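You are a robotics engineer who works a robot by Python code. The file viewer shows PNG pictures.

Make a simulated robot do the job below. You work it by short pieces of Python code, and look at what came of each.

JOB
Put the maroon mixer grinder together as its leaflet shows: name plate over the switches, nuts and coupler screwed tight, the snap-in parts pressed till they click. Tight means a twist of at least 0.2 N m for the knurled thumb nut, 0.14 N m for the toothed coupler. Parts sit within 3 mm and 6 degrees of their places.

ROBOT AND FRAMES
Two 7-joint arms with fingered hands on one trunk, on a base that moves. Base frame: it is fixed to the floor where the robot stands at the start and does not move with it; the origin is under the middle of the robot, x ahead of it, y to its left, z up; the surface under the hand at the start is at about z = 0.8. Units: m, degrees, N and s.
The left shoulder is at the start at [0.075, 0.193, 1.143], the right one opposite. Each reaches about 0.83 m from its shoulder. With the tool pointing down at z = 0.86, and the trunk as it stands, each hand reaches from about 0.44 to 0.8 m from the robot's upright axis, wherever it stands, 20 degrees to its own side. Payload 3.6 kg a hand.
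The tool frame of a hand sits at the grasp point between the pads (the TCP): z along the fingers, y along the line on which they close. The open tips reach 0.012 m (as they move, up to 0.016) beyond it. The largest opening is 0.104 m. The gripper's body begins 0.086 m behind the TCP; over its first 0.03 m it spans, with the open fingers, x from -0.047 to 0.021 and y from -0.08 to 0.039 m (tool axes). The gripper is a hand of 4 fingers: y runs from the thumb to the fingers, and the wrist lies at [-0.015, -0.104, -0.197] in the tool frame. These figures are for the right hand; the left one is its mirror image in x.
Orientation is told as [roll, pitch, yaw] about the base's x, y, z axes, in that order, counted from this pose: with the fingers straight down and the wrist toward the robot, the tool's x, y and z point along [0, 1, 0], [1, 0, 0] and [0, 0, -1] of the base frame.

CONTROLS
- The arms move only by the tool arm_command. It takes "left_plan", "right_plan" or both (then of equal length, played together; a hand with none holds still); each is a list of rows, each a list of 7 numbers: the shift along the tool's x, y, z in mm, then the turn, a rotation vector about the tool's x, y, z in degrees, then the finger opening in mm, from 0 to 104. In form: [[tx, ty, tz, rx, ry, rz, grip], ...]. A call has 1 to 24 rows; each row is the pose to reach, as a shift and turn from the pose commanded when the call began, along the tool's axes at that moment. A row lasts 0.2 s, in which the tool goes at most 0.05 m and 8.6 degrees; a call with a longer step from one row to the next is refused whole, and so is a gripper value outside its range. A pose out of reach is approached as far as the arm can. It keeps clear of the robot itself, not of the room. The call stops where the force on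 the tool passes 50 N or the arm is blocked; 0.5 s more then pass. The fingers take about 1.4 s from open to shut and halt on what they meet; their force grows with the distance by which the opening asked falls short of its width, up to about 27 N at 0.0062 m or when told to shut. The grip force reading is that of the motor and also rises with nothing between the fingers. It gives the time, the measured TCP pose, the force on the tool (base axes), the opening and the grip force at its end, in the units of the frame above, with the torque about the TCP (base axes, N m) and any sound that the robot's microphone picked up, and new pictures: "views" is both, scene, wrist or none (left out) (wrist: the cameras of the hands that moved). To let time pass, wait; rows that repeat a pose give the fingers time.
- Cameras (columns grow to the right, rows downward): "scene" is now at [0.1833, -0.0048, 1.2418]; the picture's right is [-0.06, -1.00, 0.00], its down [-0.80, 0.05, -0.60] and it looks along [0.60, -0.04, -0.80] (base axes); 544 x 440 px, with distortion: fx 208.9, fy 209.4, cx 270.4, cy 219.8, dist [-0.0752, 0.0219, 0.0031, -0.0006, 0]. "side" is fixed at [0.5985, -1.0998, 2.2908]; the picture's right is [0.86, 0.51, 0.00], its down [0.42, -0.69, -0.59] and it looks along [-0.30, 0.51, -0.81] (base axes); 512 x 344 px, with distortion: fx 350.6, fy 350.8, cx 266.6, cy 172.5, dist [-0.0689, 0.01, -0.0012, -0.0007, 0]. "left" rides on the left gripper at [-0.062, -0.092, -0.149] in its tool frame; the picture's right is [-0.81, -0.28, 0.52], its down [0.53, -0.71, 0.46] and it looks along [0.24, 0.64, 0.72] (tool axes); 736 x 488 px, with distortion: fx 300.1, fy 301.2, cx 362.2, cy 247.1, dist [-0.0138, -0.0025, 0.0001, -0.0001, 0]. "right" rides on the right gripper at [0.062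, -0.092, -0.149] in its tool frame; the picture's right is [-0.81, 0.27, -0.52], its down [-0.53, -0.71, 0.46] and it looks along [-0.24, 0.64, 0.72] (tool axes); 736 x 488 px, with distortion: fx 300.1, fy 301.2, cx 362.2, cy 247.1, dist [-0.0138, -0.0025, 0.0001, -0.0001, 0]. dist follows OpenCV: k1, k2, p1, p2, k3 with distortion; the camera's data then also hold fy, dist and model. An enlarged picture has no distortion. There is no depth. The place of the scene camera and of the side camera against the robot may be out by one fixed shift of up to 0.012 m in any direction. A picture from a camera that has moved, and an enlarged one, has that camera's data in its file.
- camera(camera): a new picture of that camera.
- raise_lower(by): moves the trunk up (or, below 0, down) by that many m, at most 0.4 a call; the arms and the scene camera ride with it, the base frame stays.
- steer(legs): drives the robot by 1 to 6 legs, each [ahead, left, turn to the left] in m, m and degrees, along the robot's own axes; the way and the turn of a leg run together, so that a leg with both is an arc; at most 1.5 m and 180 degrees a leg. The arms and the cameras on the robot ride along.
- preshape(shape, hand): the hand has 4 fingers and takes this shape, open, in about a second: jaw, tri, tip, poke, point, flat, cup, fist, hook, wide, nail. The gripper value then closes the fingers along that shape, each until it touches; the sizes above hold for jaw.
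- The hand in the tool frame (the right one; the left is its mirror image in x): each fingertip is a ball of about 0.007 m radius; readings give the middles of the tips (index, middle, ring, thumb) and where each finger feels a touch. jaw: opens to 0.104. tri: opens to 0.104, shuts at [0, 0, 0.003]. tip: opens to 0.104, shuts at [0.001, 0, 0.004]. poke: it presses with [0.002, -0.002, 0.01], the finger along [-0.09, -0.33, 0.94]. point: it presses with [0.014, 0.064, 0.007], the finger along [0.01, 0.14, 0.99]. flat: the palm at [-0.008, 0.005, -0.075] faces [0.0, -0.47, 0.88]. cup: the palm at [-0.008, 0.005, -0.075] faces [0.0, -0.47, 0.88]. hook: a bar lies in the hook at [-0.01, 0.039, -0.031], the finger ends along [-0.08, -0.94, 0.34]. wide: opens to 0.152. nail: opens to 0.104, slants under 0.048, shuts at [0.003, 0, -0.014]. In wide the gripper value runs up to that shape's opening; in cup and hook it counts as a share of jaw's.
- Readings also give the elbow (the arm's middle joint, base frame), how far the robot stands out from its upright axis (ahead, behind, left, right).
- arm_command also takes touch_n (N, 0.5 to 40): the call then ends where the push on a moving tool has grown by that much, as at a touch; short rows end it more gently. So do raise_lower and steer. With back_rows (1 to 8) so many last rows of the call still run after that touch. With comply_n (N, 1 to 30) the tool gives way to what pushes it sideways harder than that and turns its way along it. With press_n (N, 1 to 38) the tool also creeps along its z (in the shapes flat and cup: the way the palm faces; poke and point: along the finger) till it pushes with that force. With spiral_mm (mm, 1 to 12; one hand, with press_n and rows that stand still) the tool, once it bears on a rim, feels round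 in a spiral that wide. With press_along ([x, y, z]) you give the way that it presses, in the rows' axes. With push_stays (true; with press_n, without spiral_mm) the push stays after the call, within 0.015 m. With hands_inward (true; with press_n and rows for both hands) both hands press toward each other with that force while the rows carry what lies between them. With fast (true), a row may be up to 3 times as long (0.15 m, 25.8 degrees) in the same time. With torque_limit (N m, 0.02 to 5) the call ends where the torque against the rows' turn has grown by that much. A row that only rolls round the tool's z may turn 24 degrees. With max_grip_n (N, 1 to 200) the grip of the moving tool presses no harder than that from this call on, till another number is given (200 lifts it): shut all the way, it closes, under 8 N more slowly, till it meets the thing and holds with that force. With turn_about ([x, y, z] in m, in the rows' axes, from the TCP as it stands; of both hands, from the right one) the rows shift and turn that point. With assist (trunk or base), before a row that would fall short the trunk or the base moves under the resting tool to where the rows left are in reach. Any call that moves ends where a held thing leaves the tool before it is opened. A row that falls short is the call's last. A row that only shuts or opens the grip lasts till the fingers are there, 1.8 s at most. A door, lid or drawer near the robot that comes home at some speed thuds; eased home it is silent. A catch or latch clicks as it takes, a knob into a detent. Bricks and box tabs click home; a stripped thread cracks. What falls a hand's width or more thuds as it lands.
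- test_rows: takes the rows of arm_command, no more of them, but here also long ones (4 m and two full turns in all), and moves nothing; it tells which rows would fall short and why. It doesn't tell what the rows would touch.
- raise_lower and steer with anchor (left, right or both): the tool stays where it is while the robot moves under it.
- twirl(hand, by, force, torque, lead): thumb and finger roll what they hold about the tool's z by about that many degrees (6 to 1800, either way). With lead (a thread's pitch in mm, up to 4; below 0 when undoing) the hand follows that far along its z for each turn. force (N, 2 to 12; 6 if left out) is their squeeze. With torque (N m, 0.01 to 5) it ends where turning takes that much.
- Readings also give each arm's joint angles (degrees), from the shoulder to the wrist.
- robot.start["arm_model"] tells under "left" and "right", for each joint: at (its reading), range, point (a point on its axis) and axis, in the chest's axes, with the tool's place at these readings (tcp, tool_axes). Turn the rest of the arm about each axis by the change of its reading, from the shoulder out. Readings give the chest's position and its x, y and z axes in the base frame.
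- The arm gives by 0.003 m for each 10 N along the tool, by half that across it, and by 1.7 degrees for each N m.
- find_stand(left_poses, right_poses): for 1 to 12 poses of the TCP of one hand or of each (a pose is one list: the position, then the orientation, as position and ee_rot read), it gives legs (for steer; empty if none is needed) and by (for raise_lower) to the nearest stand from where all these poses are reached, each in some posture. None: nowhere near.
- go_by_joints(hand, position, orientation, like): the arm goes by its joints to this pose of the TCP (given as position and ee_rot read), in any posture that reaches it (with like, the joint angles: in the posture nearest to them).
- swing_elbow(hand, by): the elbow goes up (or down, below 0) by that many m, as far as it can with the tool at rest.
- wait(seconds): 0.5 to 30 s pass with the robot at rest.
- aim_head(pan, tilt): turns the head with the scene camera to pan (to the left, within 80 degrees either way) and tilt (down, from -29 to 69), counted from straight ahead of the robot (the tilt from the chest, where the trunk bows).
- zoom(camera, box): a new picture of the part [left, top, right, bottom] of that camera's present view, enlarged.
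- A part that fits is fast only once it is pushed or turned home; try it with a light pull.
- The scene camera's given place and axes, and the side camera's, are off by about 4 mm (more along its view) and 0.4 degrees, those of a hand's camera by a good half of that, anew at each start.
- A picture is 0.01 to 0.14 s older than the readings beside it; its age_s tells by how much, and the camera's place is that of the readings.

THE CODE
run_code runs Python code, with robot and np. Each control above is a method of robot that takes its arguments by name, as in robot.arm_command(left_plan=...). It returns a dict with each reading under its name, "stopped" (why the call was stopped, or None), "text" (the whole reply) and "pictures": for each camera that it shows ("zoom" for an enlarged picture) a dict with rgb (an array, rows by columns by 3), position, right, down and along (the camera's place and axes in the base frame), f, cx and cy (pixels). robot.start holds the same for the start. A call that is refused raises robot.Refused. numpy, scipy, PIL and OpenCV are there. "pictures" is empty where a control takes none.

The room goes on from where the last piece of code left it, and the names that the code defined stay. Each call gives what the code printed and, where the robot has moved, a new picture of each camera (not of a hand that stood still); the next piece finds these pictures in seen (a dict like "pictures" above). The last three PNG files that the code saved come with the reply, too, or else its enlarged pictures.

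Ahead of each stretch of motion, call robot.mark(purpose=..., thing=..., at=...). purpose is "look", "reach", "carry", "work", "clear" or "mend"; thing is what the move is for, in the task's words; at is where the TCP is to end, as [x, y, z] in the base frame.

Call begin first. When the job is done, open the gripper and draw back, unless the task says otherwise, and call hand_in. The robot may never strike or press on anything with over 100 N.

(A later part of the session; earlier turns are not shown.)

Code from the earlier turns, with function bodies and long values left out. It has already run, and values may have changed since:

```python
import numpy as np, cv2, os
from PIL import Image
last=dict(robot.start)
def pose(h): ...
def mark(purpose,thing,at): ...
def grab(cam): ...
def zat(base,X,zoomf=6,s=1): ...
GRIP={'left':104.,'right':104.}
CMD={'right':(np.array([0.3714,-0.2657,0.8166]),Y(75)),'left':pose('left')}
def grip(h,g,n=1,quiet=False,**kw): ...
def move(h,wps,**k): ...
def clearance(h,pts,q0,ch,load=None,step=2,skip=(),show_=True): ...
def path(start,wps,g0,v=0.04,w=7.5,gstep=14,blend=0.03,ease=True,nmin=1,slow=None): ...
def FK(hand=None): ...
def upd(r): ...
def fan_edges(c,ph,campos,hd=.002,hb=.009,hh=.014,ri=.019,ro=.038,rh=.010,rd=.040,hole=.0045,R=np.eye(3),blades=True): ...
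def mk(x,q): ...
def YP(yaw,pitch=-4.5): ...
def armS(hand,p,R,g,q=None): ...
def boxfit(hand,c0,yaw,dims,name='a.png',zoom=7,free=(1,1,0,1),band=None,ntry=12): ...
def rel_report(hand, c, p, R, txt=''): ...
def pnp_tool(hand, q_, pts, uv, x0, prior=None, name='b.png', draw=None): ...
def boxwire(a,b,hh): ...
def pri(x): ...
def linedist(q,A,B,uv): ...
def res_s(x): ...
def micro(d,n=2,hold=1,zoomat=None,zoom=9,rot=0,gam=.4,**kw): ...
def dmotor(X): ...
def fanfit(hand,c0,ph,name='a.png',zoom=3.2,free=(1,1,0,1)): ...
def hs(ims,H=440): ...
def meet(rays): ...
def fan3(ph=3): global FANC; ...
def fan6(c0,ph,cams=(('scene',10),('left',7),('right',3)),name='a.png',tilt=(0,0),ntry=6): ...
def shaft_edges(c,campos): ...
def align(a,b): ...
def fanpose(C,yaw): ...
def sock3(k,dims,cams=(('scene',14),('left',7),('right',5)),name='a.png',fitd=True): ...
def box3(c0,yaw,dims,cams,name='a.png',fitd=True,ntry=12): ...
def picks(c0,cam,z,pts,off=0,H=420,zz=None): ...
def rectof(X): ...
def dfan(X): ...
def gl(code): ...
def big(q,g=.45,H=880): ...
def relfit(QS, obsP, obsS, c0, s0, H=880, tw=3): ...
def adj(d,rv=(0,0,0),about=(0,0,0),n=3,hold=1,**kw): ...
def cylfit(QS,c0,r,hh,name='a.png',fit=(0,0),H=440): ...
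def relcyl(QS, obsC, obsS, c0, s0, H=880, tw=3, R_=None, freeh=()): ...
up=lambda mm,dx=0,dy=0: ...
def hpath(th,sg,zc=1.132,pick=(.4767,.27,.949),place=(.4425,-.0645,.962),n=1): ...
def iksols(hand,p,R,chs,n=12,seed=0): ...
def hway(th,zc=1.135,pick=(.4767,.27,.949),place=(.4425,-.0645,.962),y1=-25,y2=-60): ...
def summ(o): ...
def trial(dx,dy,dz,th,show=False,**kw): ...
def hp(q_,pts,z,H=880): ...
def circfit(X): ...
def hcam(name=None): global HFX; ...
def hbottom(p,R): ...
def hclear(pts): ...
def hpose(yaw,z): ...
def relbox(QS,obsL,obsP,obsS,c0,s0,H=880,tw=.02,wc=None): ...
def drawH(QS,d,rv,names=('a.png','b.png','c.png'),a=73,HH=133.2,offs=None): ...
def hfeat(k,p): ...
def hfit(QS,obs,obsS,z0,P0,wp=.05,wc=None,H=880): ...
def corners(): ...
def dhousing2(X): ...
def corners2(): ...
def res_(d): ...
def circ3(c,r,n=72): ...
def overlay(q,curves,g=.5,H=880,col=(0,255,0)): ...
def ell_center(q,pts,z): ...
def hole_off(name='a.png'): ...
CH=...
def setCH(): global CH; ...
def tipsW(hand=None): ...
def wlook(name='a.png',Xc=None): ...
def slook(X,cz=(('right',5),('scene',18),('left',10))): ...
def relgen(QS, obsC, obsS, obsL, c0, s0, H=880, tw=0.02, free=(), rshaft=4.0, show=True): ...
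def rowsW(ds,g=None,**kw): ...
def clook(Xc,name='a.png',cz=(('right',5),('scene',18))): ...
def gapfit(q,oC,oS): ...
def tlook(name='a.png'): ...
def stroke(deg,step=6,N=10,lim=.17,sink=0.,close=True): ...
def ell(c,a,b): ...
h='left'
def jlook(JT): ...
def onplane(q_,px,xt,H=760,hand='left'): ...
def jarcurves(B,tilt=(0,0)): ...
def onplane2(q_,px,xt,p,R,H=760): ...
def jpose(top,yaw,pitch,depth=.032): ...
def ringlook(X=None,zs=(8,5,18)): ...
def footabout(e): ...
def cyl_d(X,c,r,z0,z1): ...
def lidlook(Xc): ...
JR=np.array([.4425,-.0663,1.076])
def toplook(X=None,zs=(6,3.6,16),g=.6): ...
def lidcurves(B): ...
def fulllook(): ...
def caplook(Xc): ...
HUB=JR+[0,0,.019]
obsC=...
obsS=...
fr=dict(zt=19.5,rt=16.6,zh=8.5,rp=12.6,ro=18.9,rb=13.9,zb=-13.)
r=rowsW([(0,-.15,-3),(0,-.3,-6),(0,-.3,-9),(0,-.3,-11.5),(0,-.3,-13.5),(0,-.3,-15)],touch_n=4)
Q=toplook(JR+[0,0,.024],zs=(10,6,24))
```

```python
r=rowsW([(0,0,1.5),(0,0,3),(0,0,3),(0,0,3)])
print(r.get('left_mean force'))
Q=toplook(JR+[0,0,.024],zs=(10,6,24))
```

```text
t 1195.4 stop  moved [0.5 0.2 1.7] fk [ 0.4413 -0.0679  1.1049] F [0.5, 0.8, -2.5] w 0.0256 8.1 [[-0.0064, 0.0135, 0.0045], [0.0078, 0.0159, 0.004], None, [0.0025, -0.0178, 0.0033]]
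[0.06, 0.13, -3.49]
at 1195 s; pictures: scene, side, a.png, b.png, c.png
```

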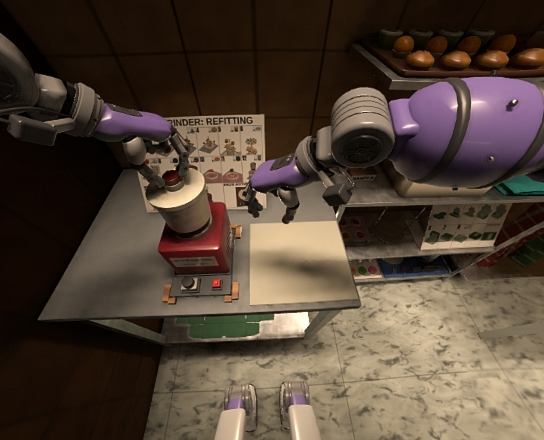

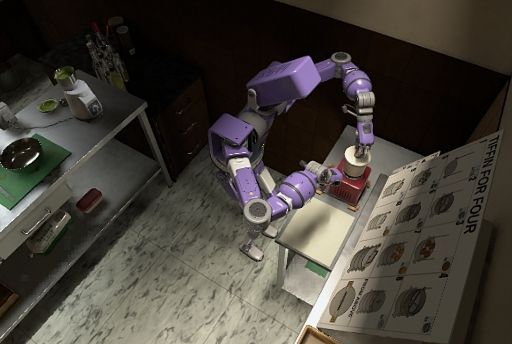

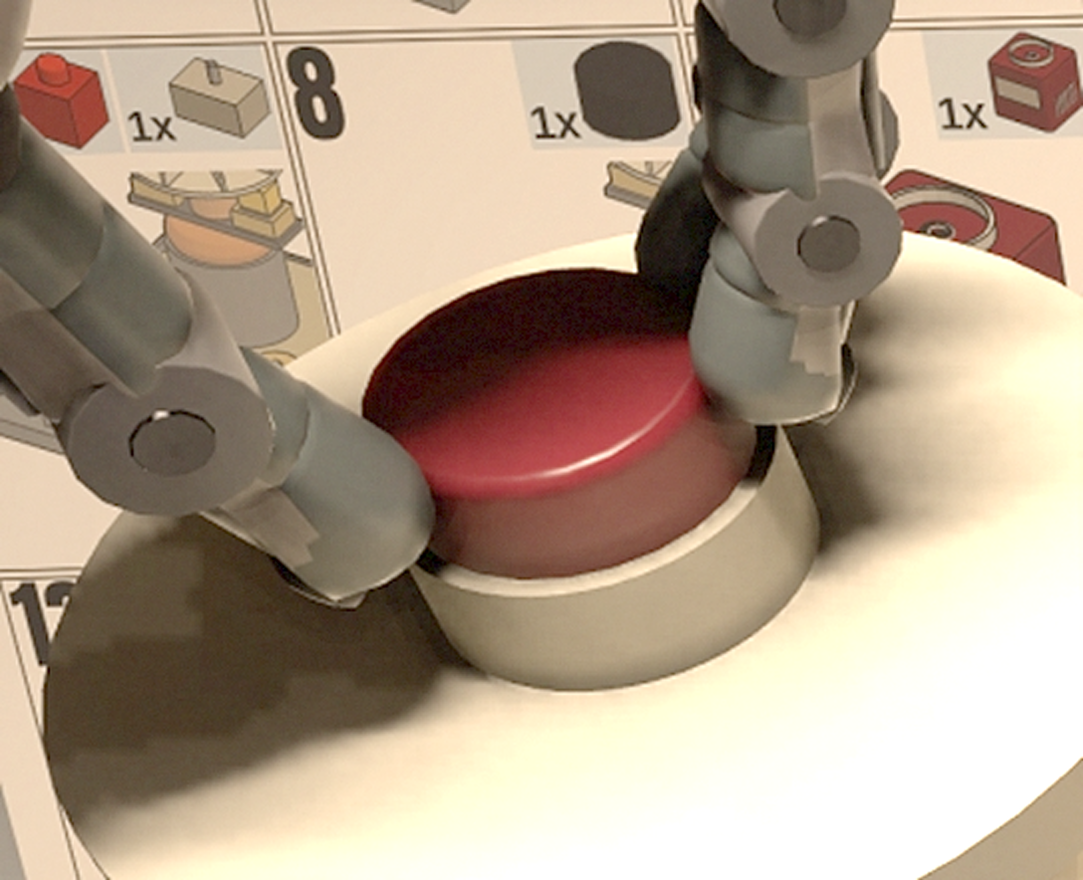

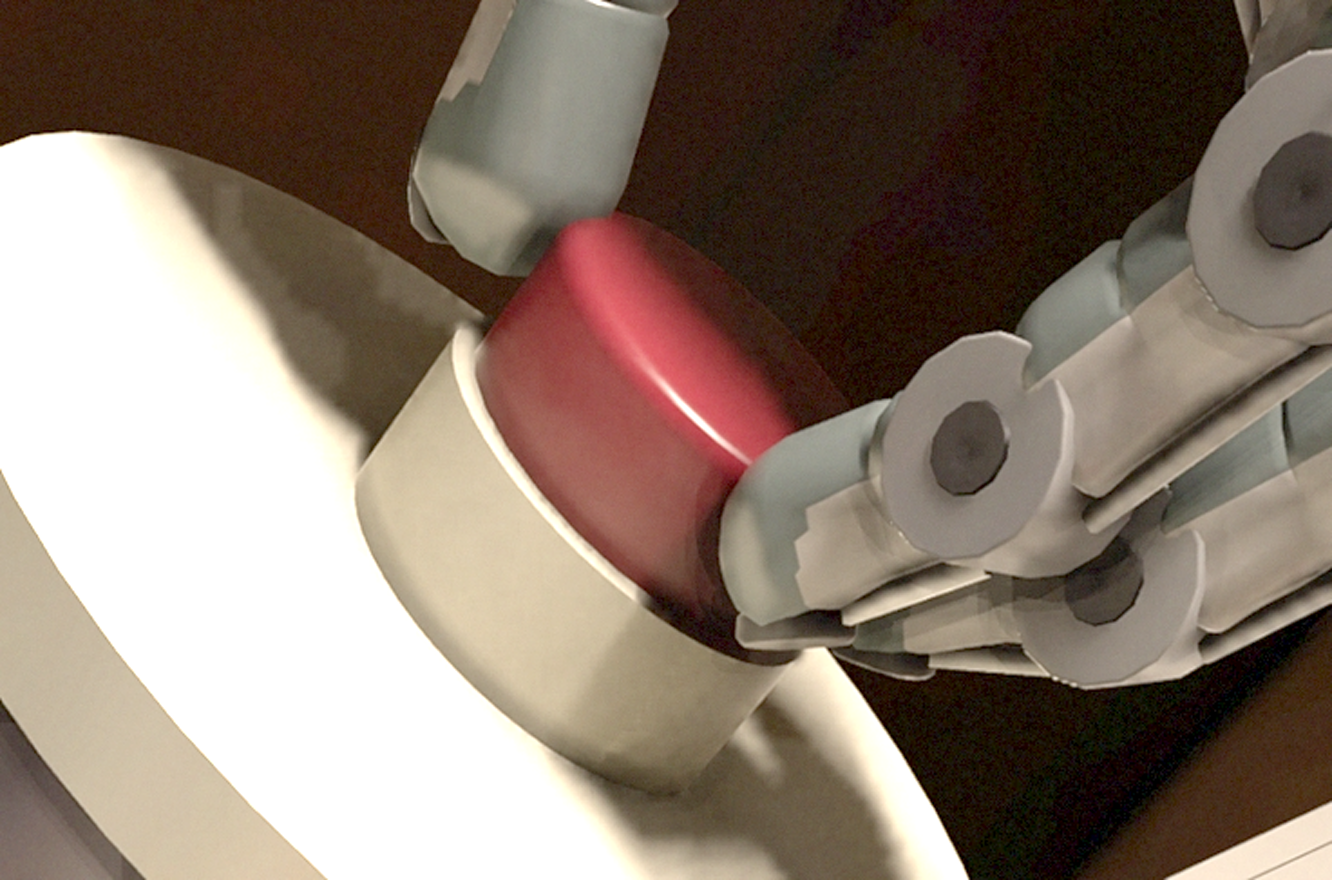

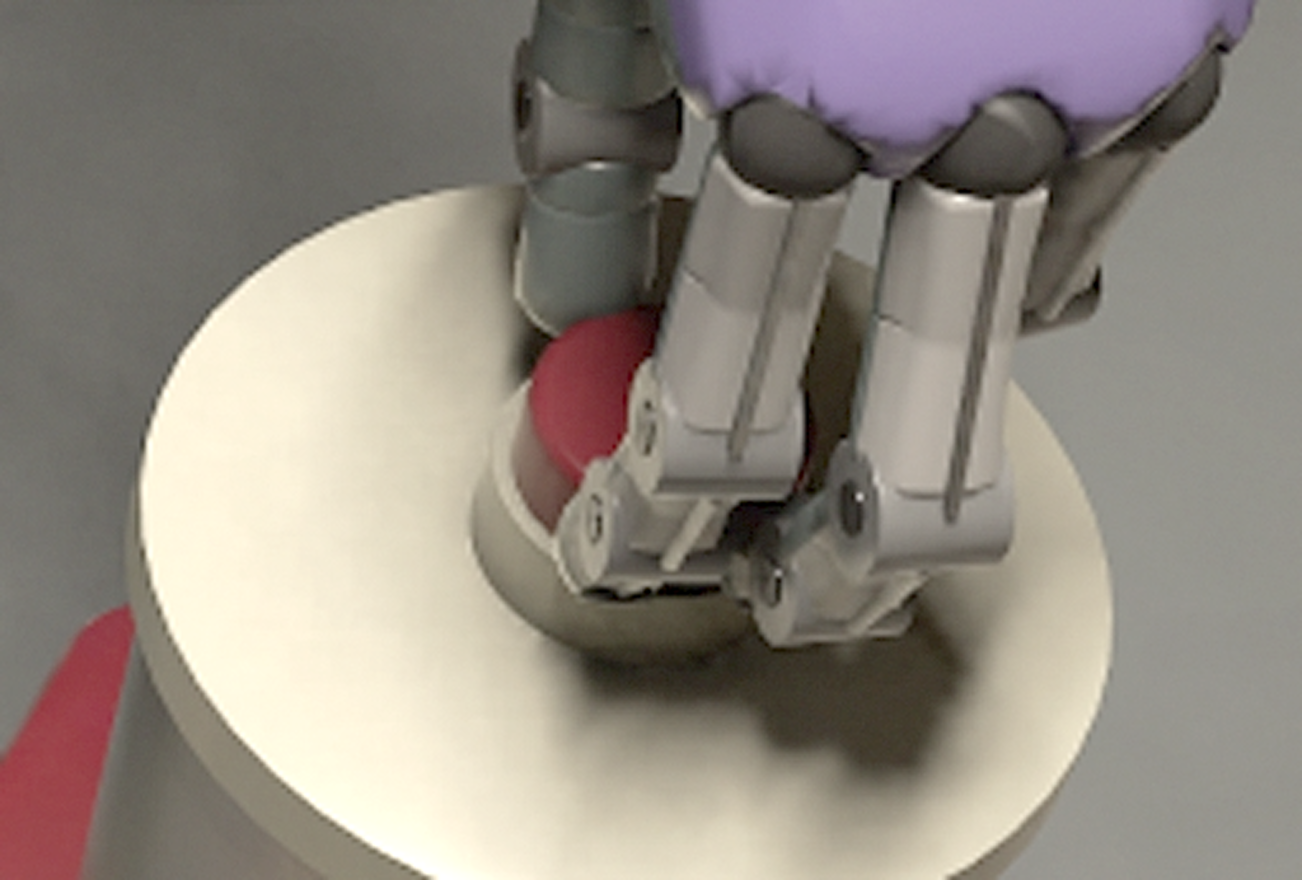

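```python
r=rowsW([(-.2,-.1,-2),(-.4,-.2,-3.4),(-.4,-.2,-3.4)])
print(r['left_wrist_force'])
CMD[h]=(.5*FK()+.5*pose(h)[0],pose(h)[1]); p0,R_0=CMD[h]
Pend=np.array([.40,.11,1.15])
mark('clear','maroon cap',Pend)
r=grip(h,55)
W=[(p0+[0,0,.035],R_0,62),(p0+[-.01,.06,.05],YP(-40,-2),70),(Pend,YP(-15,-2),70)]
pts=path(CMD[h],W,55,v=.035,blend=.025)
o=clearance(h,pts,np.array(last['left_joint angles']),CH,step=2)
```

```text
t 1196.2 stop  moved [-0.7 -0.3 -2.3] fk [ 0.4406 -0.0681  1.1026] F [-1.2, 0.8, -0.3] w 0.0258 8.1 [[-0.0068, 0.0135, 0.0043], [0.0082, 0.0147, 0.004], None, [0.0016, -0.0175, 0.0024]]
[-1.2, 0.8, -0.3]
t=1197.6 stop=None pos=[0.4405, -0.0687, 1.1076] rot=[-1.3, -2.5, -50.1] F=[-1.0, -0.2, -0.8] T=[-0.01, 0.01, 0.0] w=0.0549 g=0.1
   q=[104.9, 67.2, -80.3, 120.5, 91.9, -57.4, 3.9] elbow=[0.1894, 0.2405, 1.2622]
   > left joints allow a turn about the tool's z of: [180.0, -180.0]
   tips [[-0.0093, 0.0342, 0.0038], [0.0092, 0.0346, 0.0046], [0.0253, -0.0076, -0.0556], [0.0007, -0.0359, 0.003]]
0 [ 0.441 -0.068  1.123] [107  67 -79 120  94 -60   4] e0 m24 elb [0.19 0.24 1.27] jar/tip 21
2 [ 0.433 -0.021  1.152] [111  74 -77 122  95 -64   8] e0 m22 elb [0.16 0.26 1.28] jar/tip 46
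4 [0.417 0.043 1.153] [111  84 -77 125  92 -66  13] e0 m19 elb [0.1  0.27 1.27] wall/elbow 34
6 [0.403 0.099 1.15 ] [111  93 -77 126  89 -67  18] e0 m18 elb [0.06 0.28 1.27] wall/elbow 28
7 [0.4  0.11 1.15] [111  94 -77 126  88 -67  19] e0 m18 elb [0.05 0.28 1.27] wall/elbow 28
  min: wall/elbow@7 28, back/ringf@0 375, leaf/tip@0 269, housing/tip@0 146, jar/tip@0 21, table/pip@0 345, trunk/@2 176 | margin 18 err 0.0
at 1198 s; pictures: scene, left, side
```

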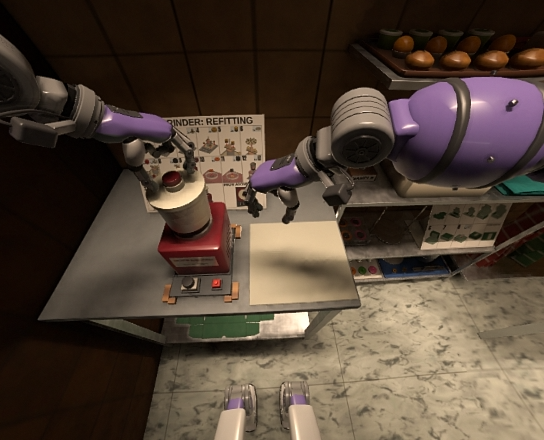

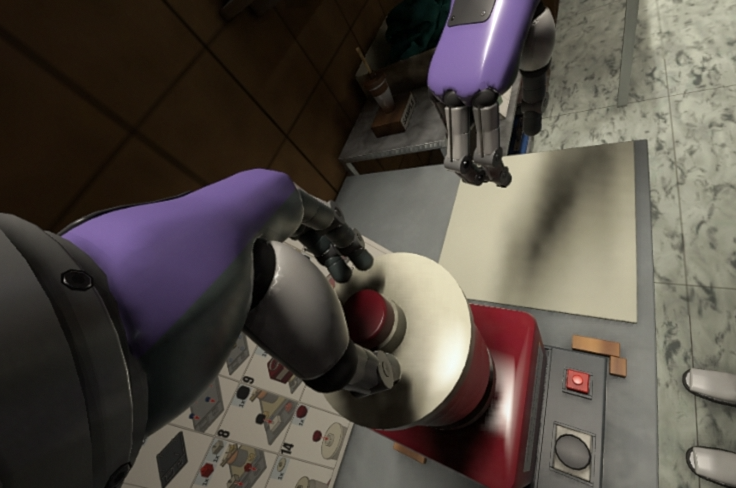

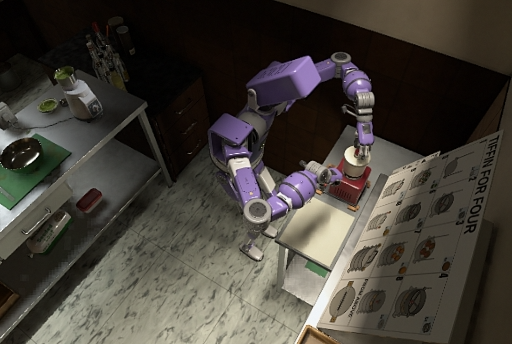

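```python
Q=ringlook()
```

```text
at 1198 s; pictures: a.png, b.png, c.png
```

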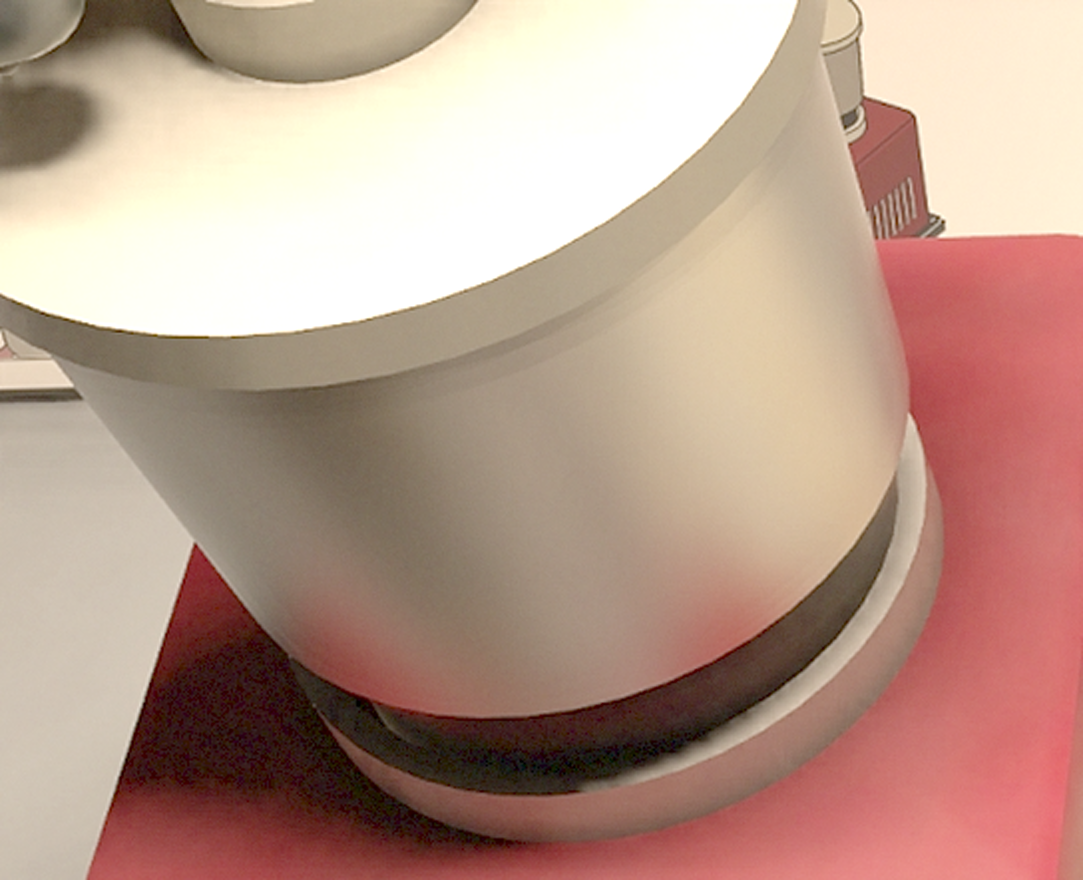

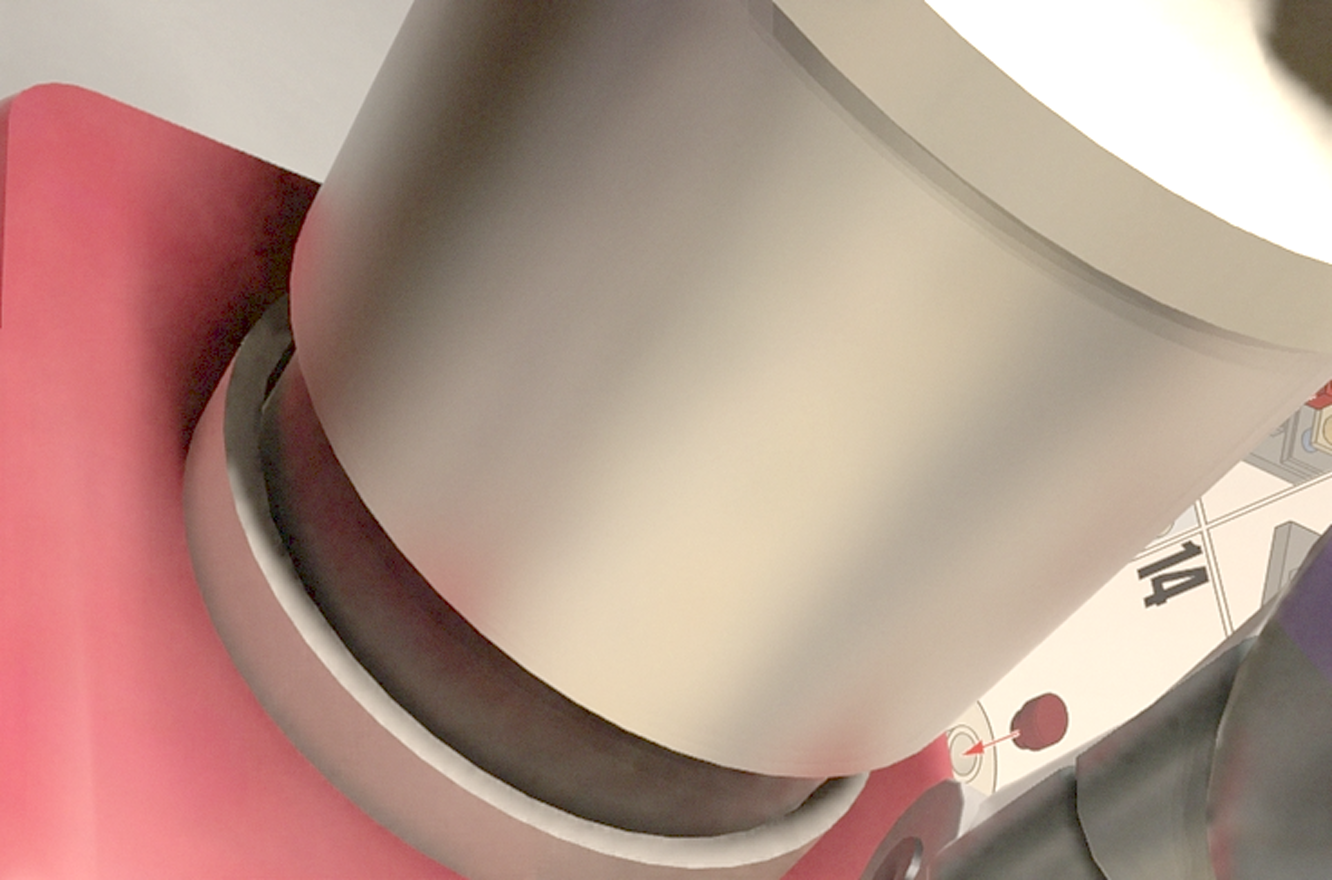

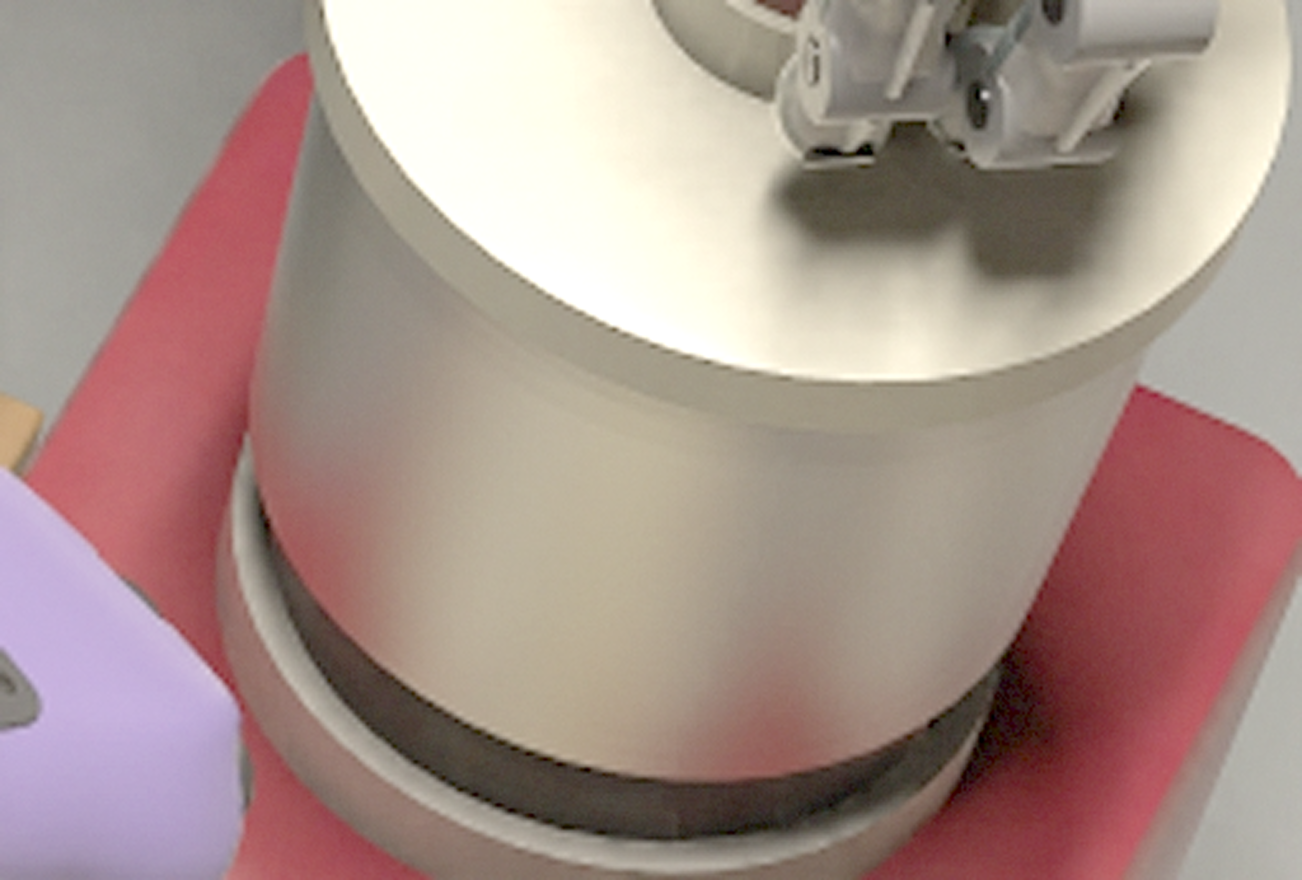

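```python
r=move(h,W,v=.035,blend=.025,slow=[.6,1,1])
TQ=fulllook()
qa=zat(grab('scene'),np.array([.42,-.065,.93]),3.2); Image.fromarray(big(qa,.6)).save('b.png')
qb=zat(grab('scene'),np.array([.68,-.035,.94]),3.6); Image.fromarray(big(qb,.8,1100)).save('c.png')
```

```text
t=1200.0 stop=None pos=[0.4005, 0.1091, 1.1537] rot=[0.1, -1.9, -14.9] F=[-0.2, 0.4, -0.3] T=[0.03, 0.02, 0.02] w=0.0702 g=0.0
   q=[107.2, 94.1, -72.7, 125.7, 88.0, -66.8, 19.0] elbow=[0.0477, 0.2785, 1.2747]
   > left joints allow a turn about the tool's z of: [190.0, -150.0]
   meas-cmd [ 0.5 -0.9  3.7]
at 1200 s; pictures: scene, left, side, a.png, b.png, c.png
```

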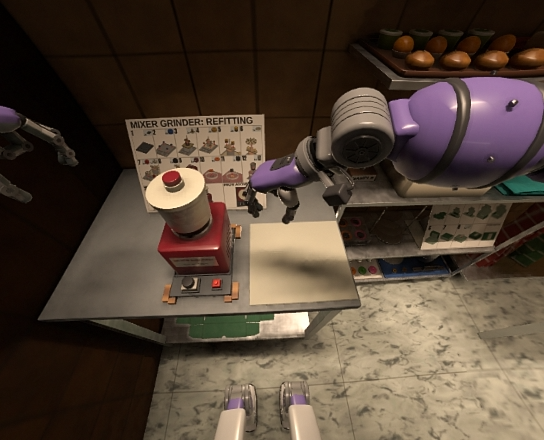

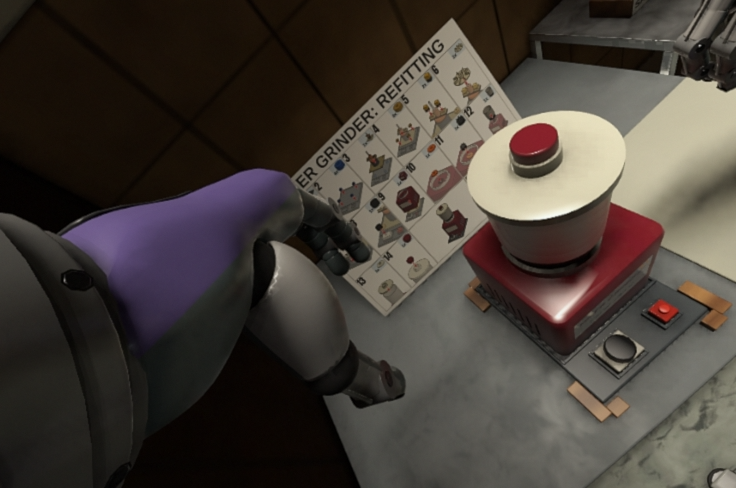

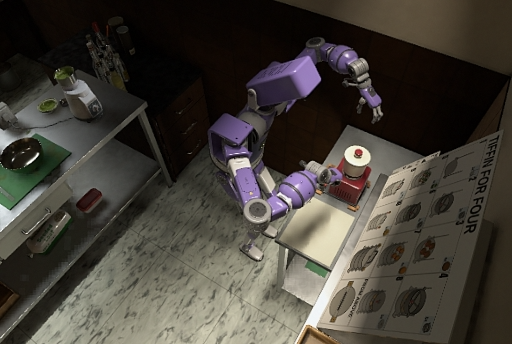

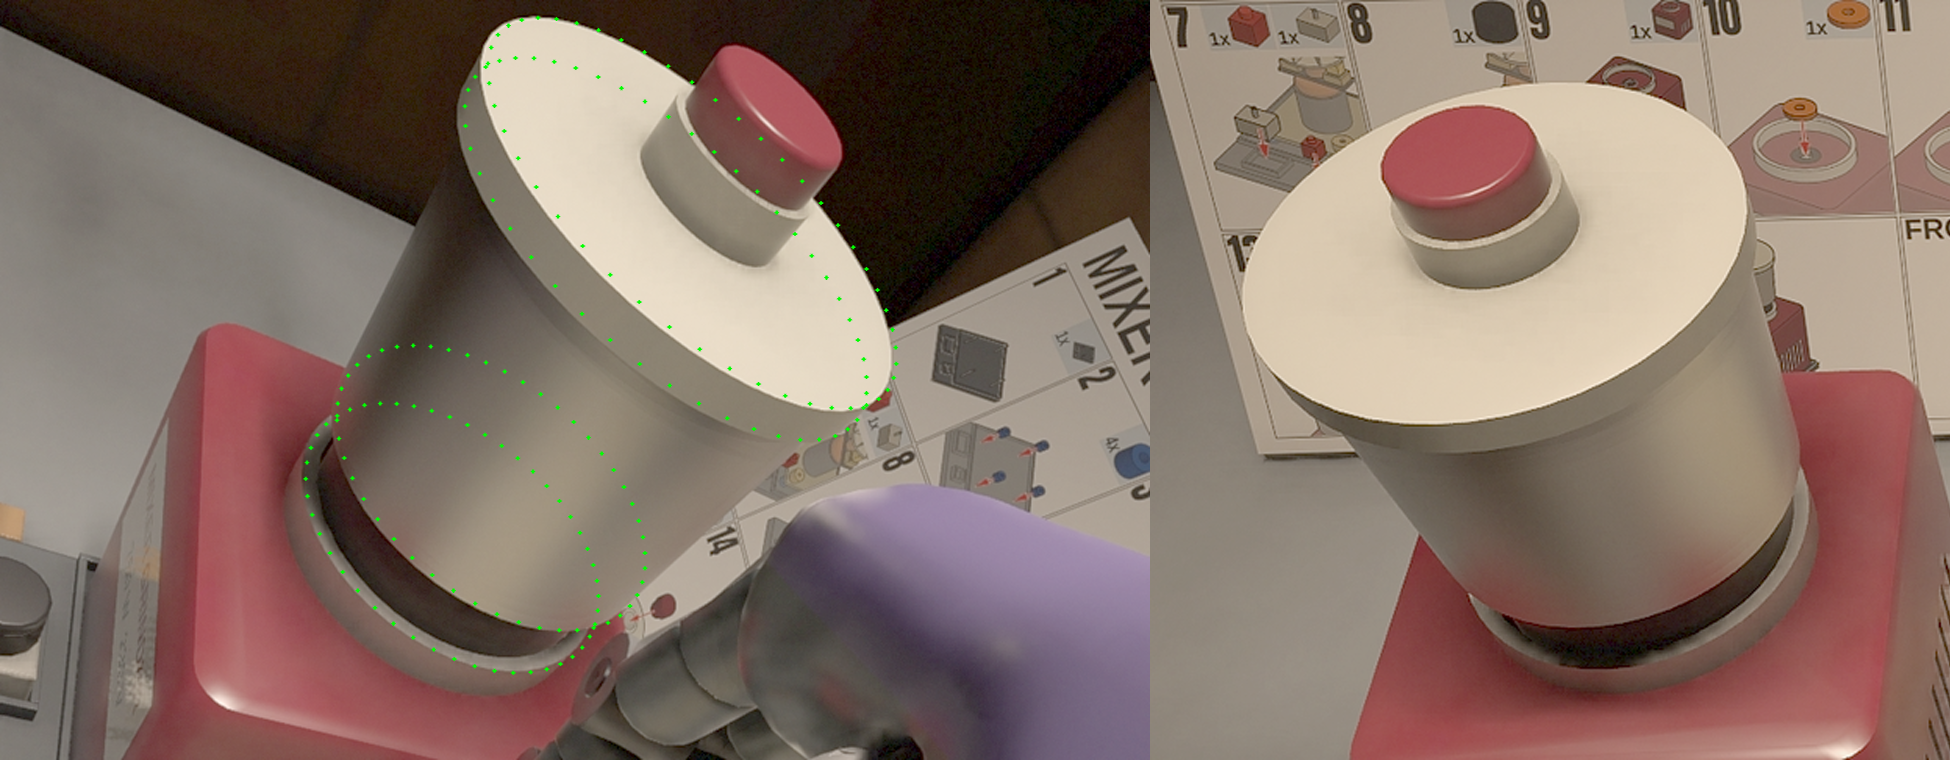

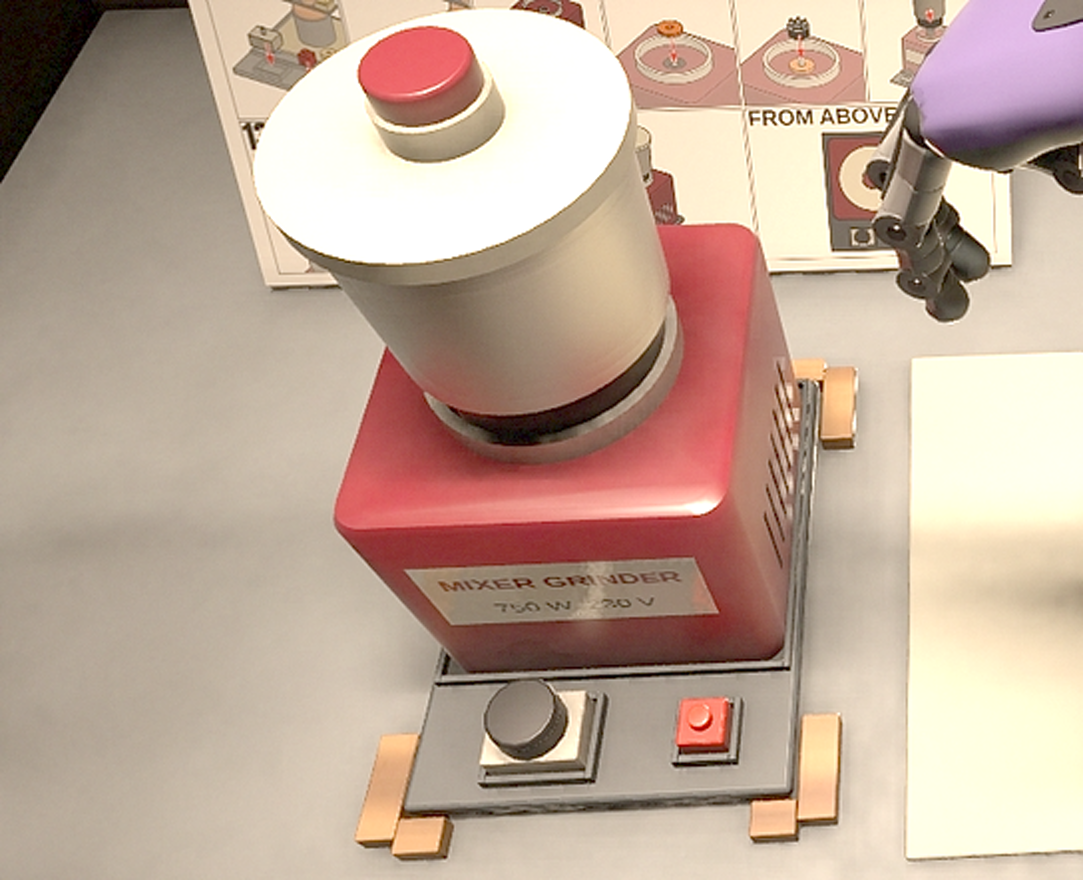

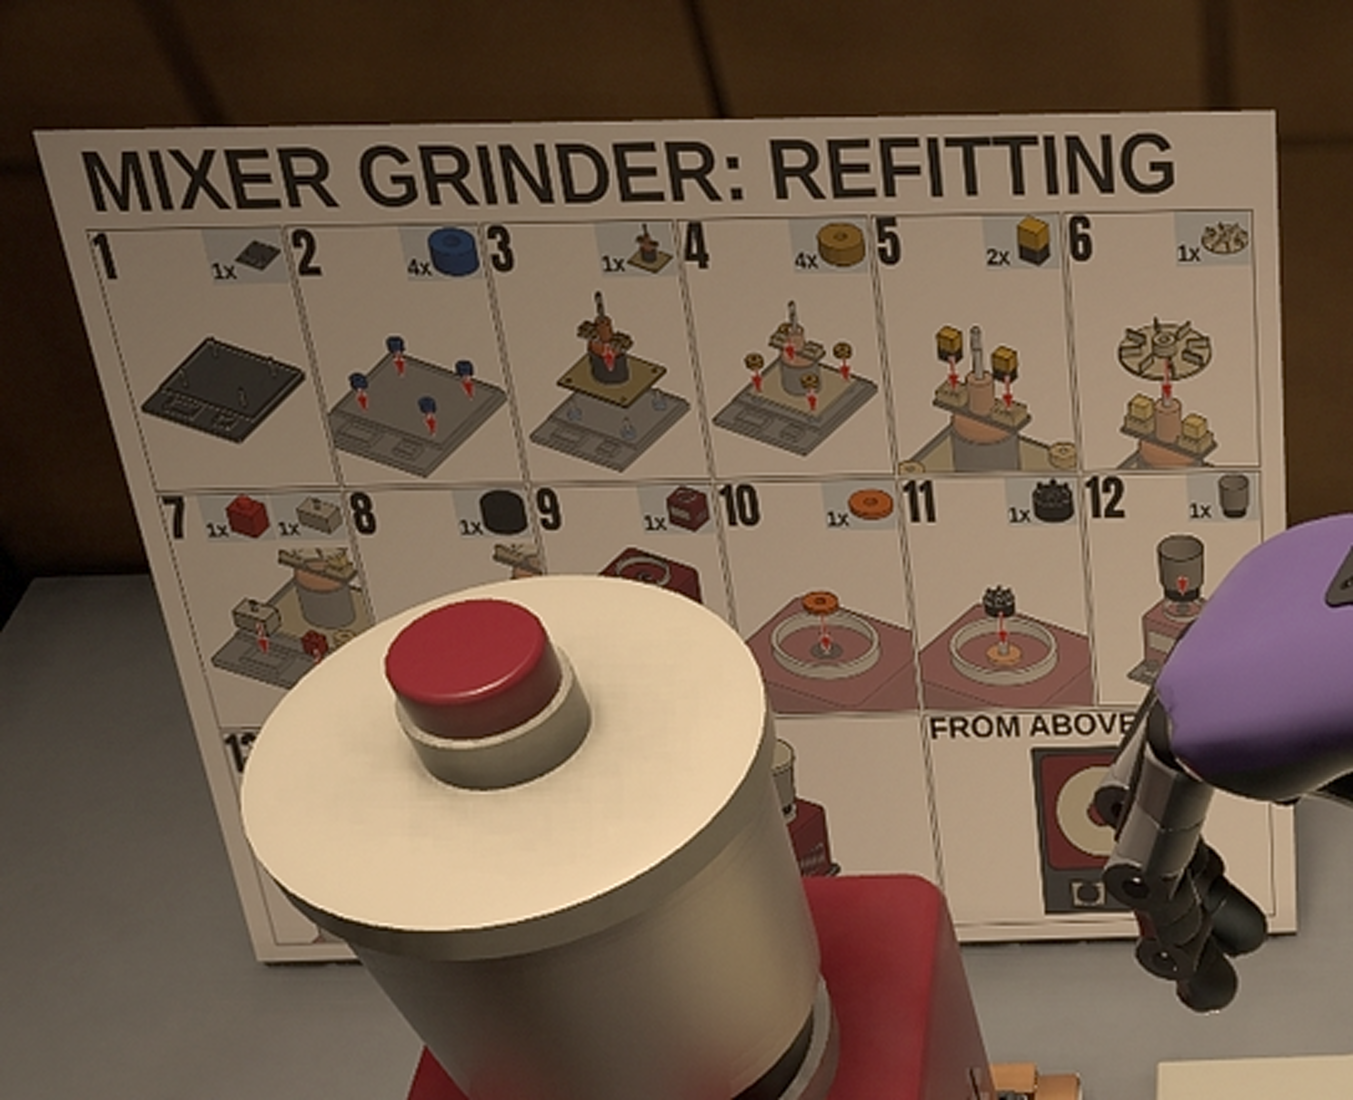

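```python
ql=grab('left')
z1=robot.zoom(camera='left',box=[400,170,510,270])['pictures']['zoom']
z2=robot.zoom(camera='left',box=[455,200,735,430])['pictures']['zoom']
z3=robot.zoom(camera='side',box=[322,138,392,218])['pictures']['zoom']
for q,n in zip((z1,z2,z3),'abc'): Image.fromarray(big(q,.6)).save(n+'.png')
print(last['right_position'],last['right_width'],last['left_position'],last['left_width'])
```

```text
Traceback (most recent call last):
  File "code497", line 5, in <module>
    for q,n in zip((z1,z2,z3),'abc'): Image.fromarray(big(q,.6)).save(n+'.png')
                                                      ~~~^^^^^^
  File "code326", line 4, in big
    im=auto(cal(q),gamma=g); return cv2.resize(im,(int(im.shape[1]*H/im.shape[0]),H),interpolation=cv2.INTER_CUBIC)
            ~~~^^^
  File "code15", line 12, in cal
    def cal(p): return corrL(p,CAL[p['cam']])
                                   ~^^^^^^^
KeyError: 'cam'
at 1200 s; pictures: 3342_zoom.png, 3343_zoom.png, 3344_zoom.png
```

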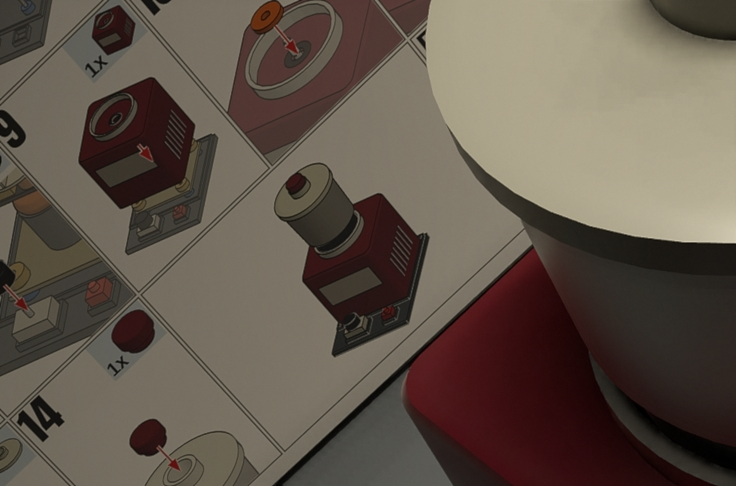

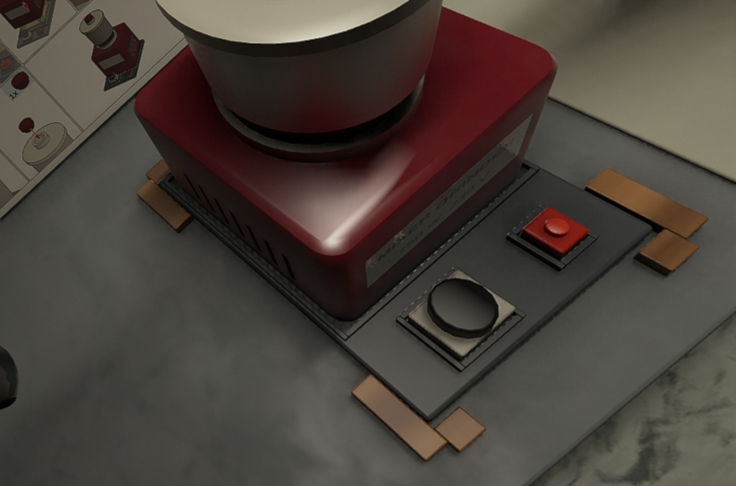

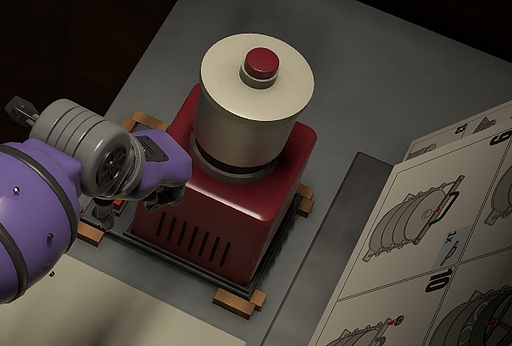

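```python
for hh in ('right','left'):
    p,R=pose(hh); print(hh,np.round(p,3),last[hh+'_width'],last[hh+'_grip_force'])
    clearance(hh,[(p,R,last[hh+'_width']*1000)],np.array(last[hh+'_joint angles']),CH,show_=False)
```

```text
right [ 0.393 -0.254  1.041] 0.0424 0.1
  min: wall/pip@0 570, back/mcp@0 422, leaf/tip@0 278, housing/tip@0 113, jar/pip@0 85, table/pip@0 260, trunk/@0 141 | margin 18 err 0.0
left [0.4   0.109 1.154] 0.0702 0.0
  min: wall/elbow@0 28, back/pip@0 406, leaf/tip@0 307, housing/tip@0 206, jar/tip@0 113, table/pip@0 375, trunk/@0 191 | margin 18 err 0.0
at 1200 s; pictures: none, as the robot has not moved
```

```python
h='right'
CMD[h]=pose(h); GRIP[h]=42; p0,R_0=CMD[h]
Pend=np.array([.375,-.315,1.06])
W=[(Pend,R_0,70)]
pts=path(CMD[h],W,42,v=.025)
o=clearance(h,pts,np.array(last['right_joint angles']),CH,step=2)
ok=min(x[2] for x in o)>5 and max(x[1] for x in o)<.002
if ok:
    mark('clear','maroon mixer grinder',Pend)
    r=move(h,W,v=.025)
```

```text
0 [ 0.39  -0.264  1.044] [105  50 -91 127  76 -52  16] e0 m17 elb [ 0.27 -0.64  1.25] jar/pip 94
2 [ 0.38  -0.297  1.054] [106  57 -91 130  81 -52  11] e0 m14 elb [ 0.24 -0.67  1.26] jar/pip 124
4 [ 0.375 -0.315  1.06 ] [107  61 -90 132  84 -52   7] e0 m12 elb [ 0.22 -0.68  1.26] jar/pip 141
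  min: wall/pip@0 578, back/mcp@0 425, leaf/tip@0 281, housing/tip@0 120, jar/pip@0 94, table/pip@0 263, trunk/@4 136 | margin 12 err 0.0
t=1201.4 stop=None pos=[0.3775, -0.3145, 1.0583] rot=[-0.3, -0.4, 64.8] F=[0.9, -0.3, 0.1] T=[0.01, -0.02, 0.0] w=0.0721 g=0.1
   q=[105.0, 60.9, -89.5, 131.5, 83.3, -52.4, 7.4] elbow=[0.2209, -0.6788, 1.2562]
   > right joints allow a turn about the tool's z of: [140.0, -190.0]
   meas-cmd [ 2.5  0.5 -1.7]
at 1201 s; pictures: scene, right, side
```

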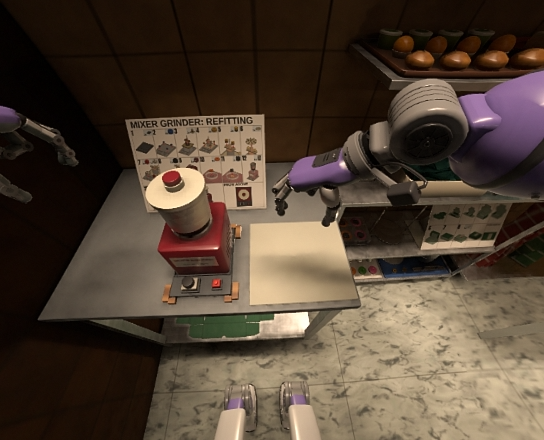

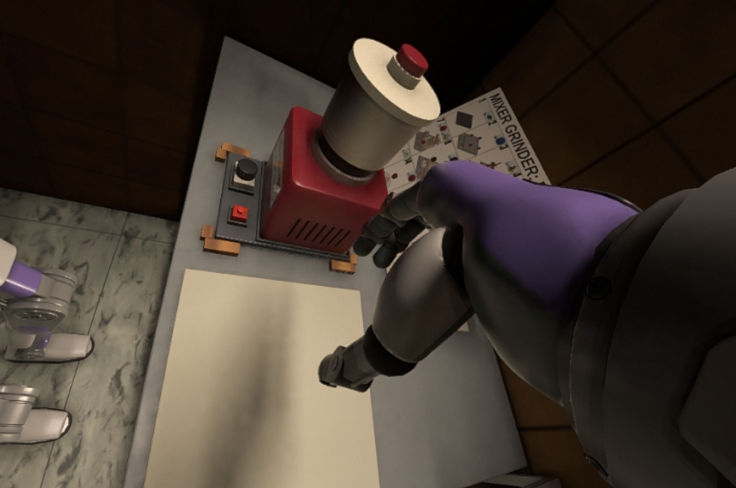

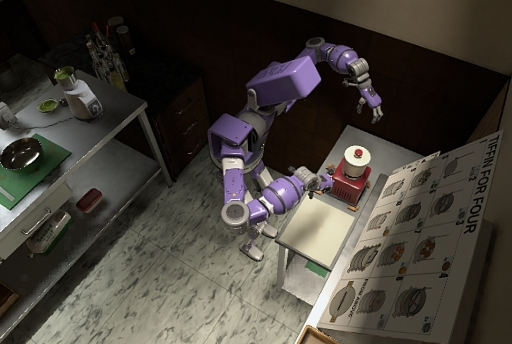

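Request:
hand_in()

```text
Handed in.
```

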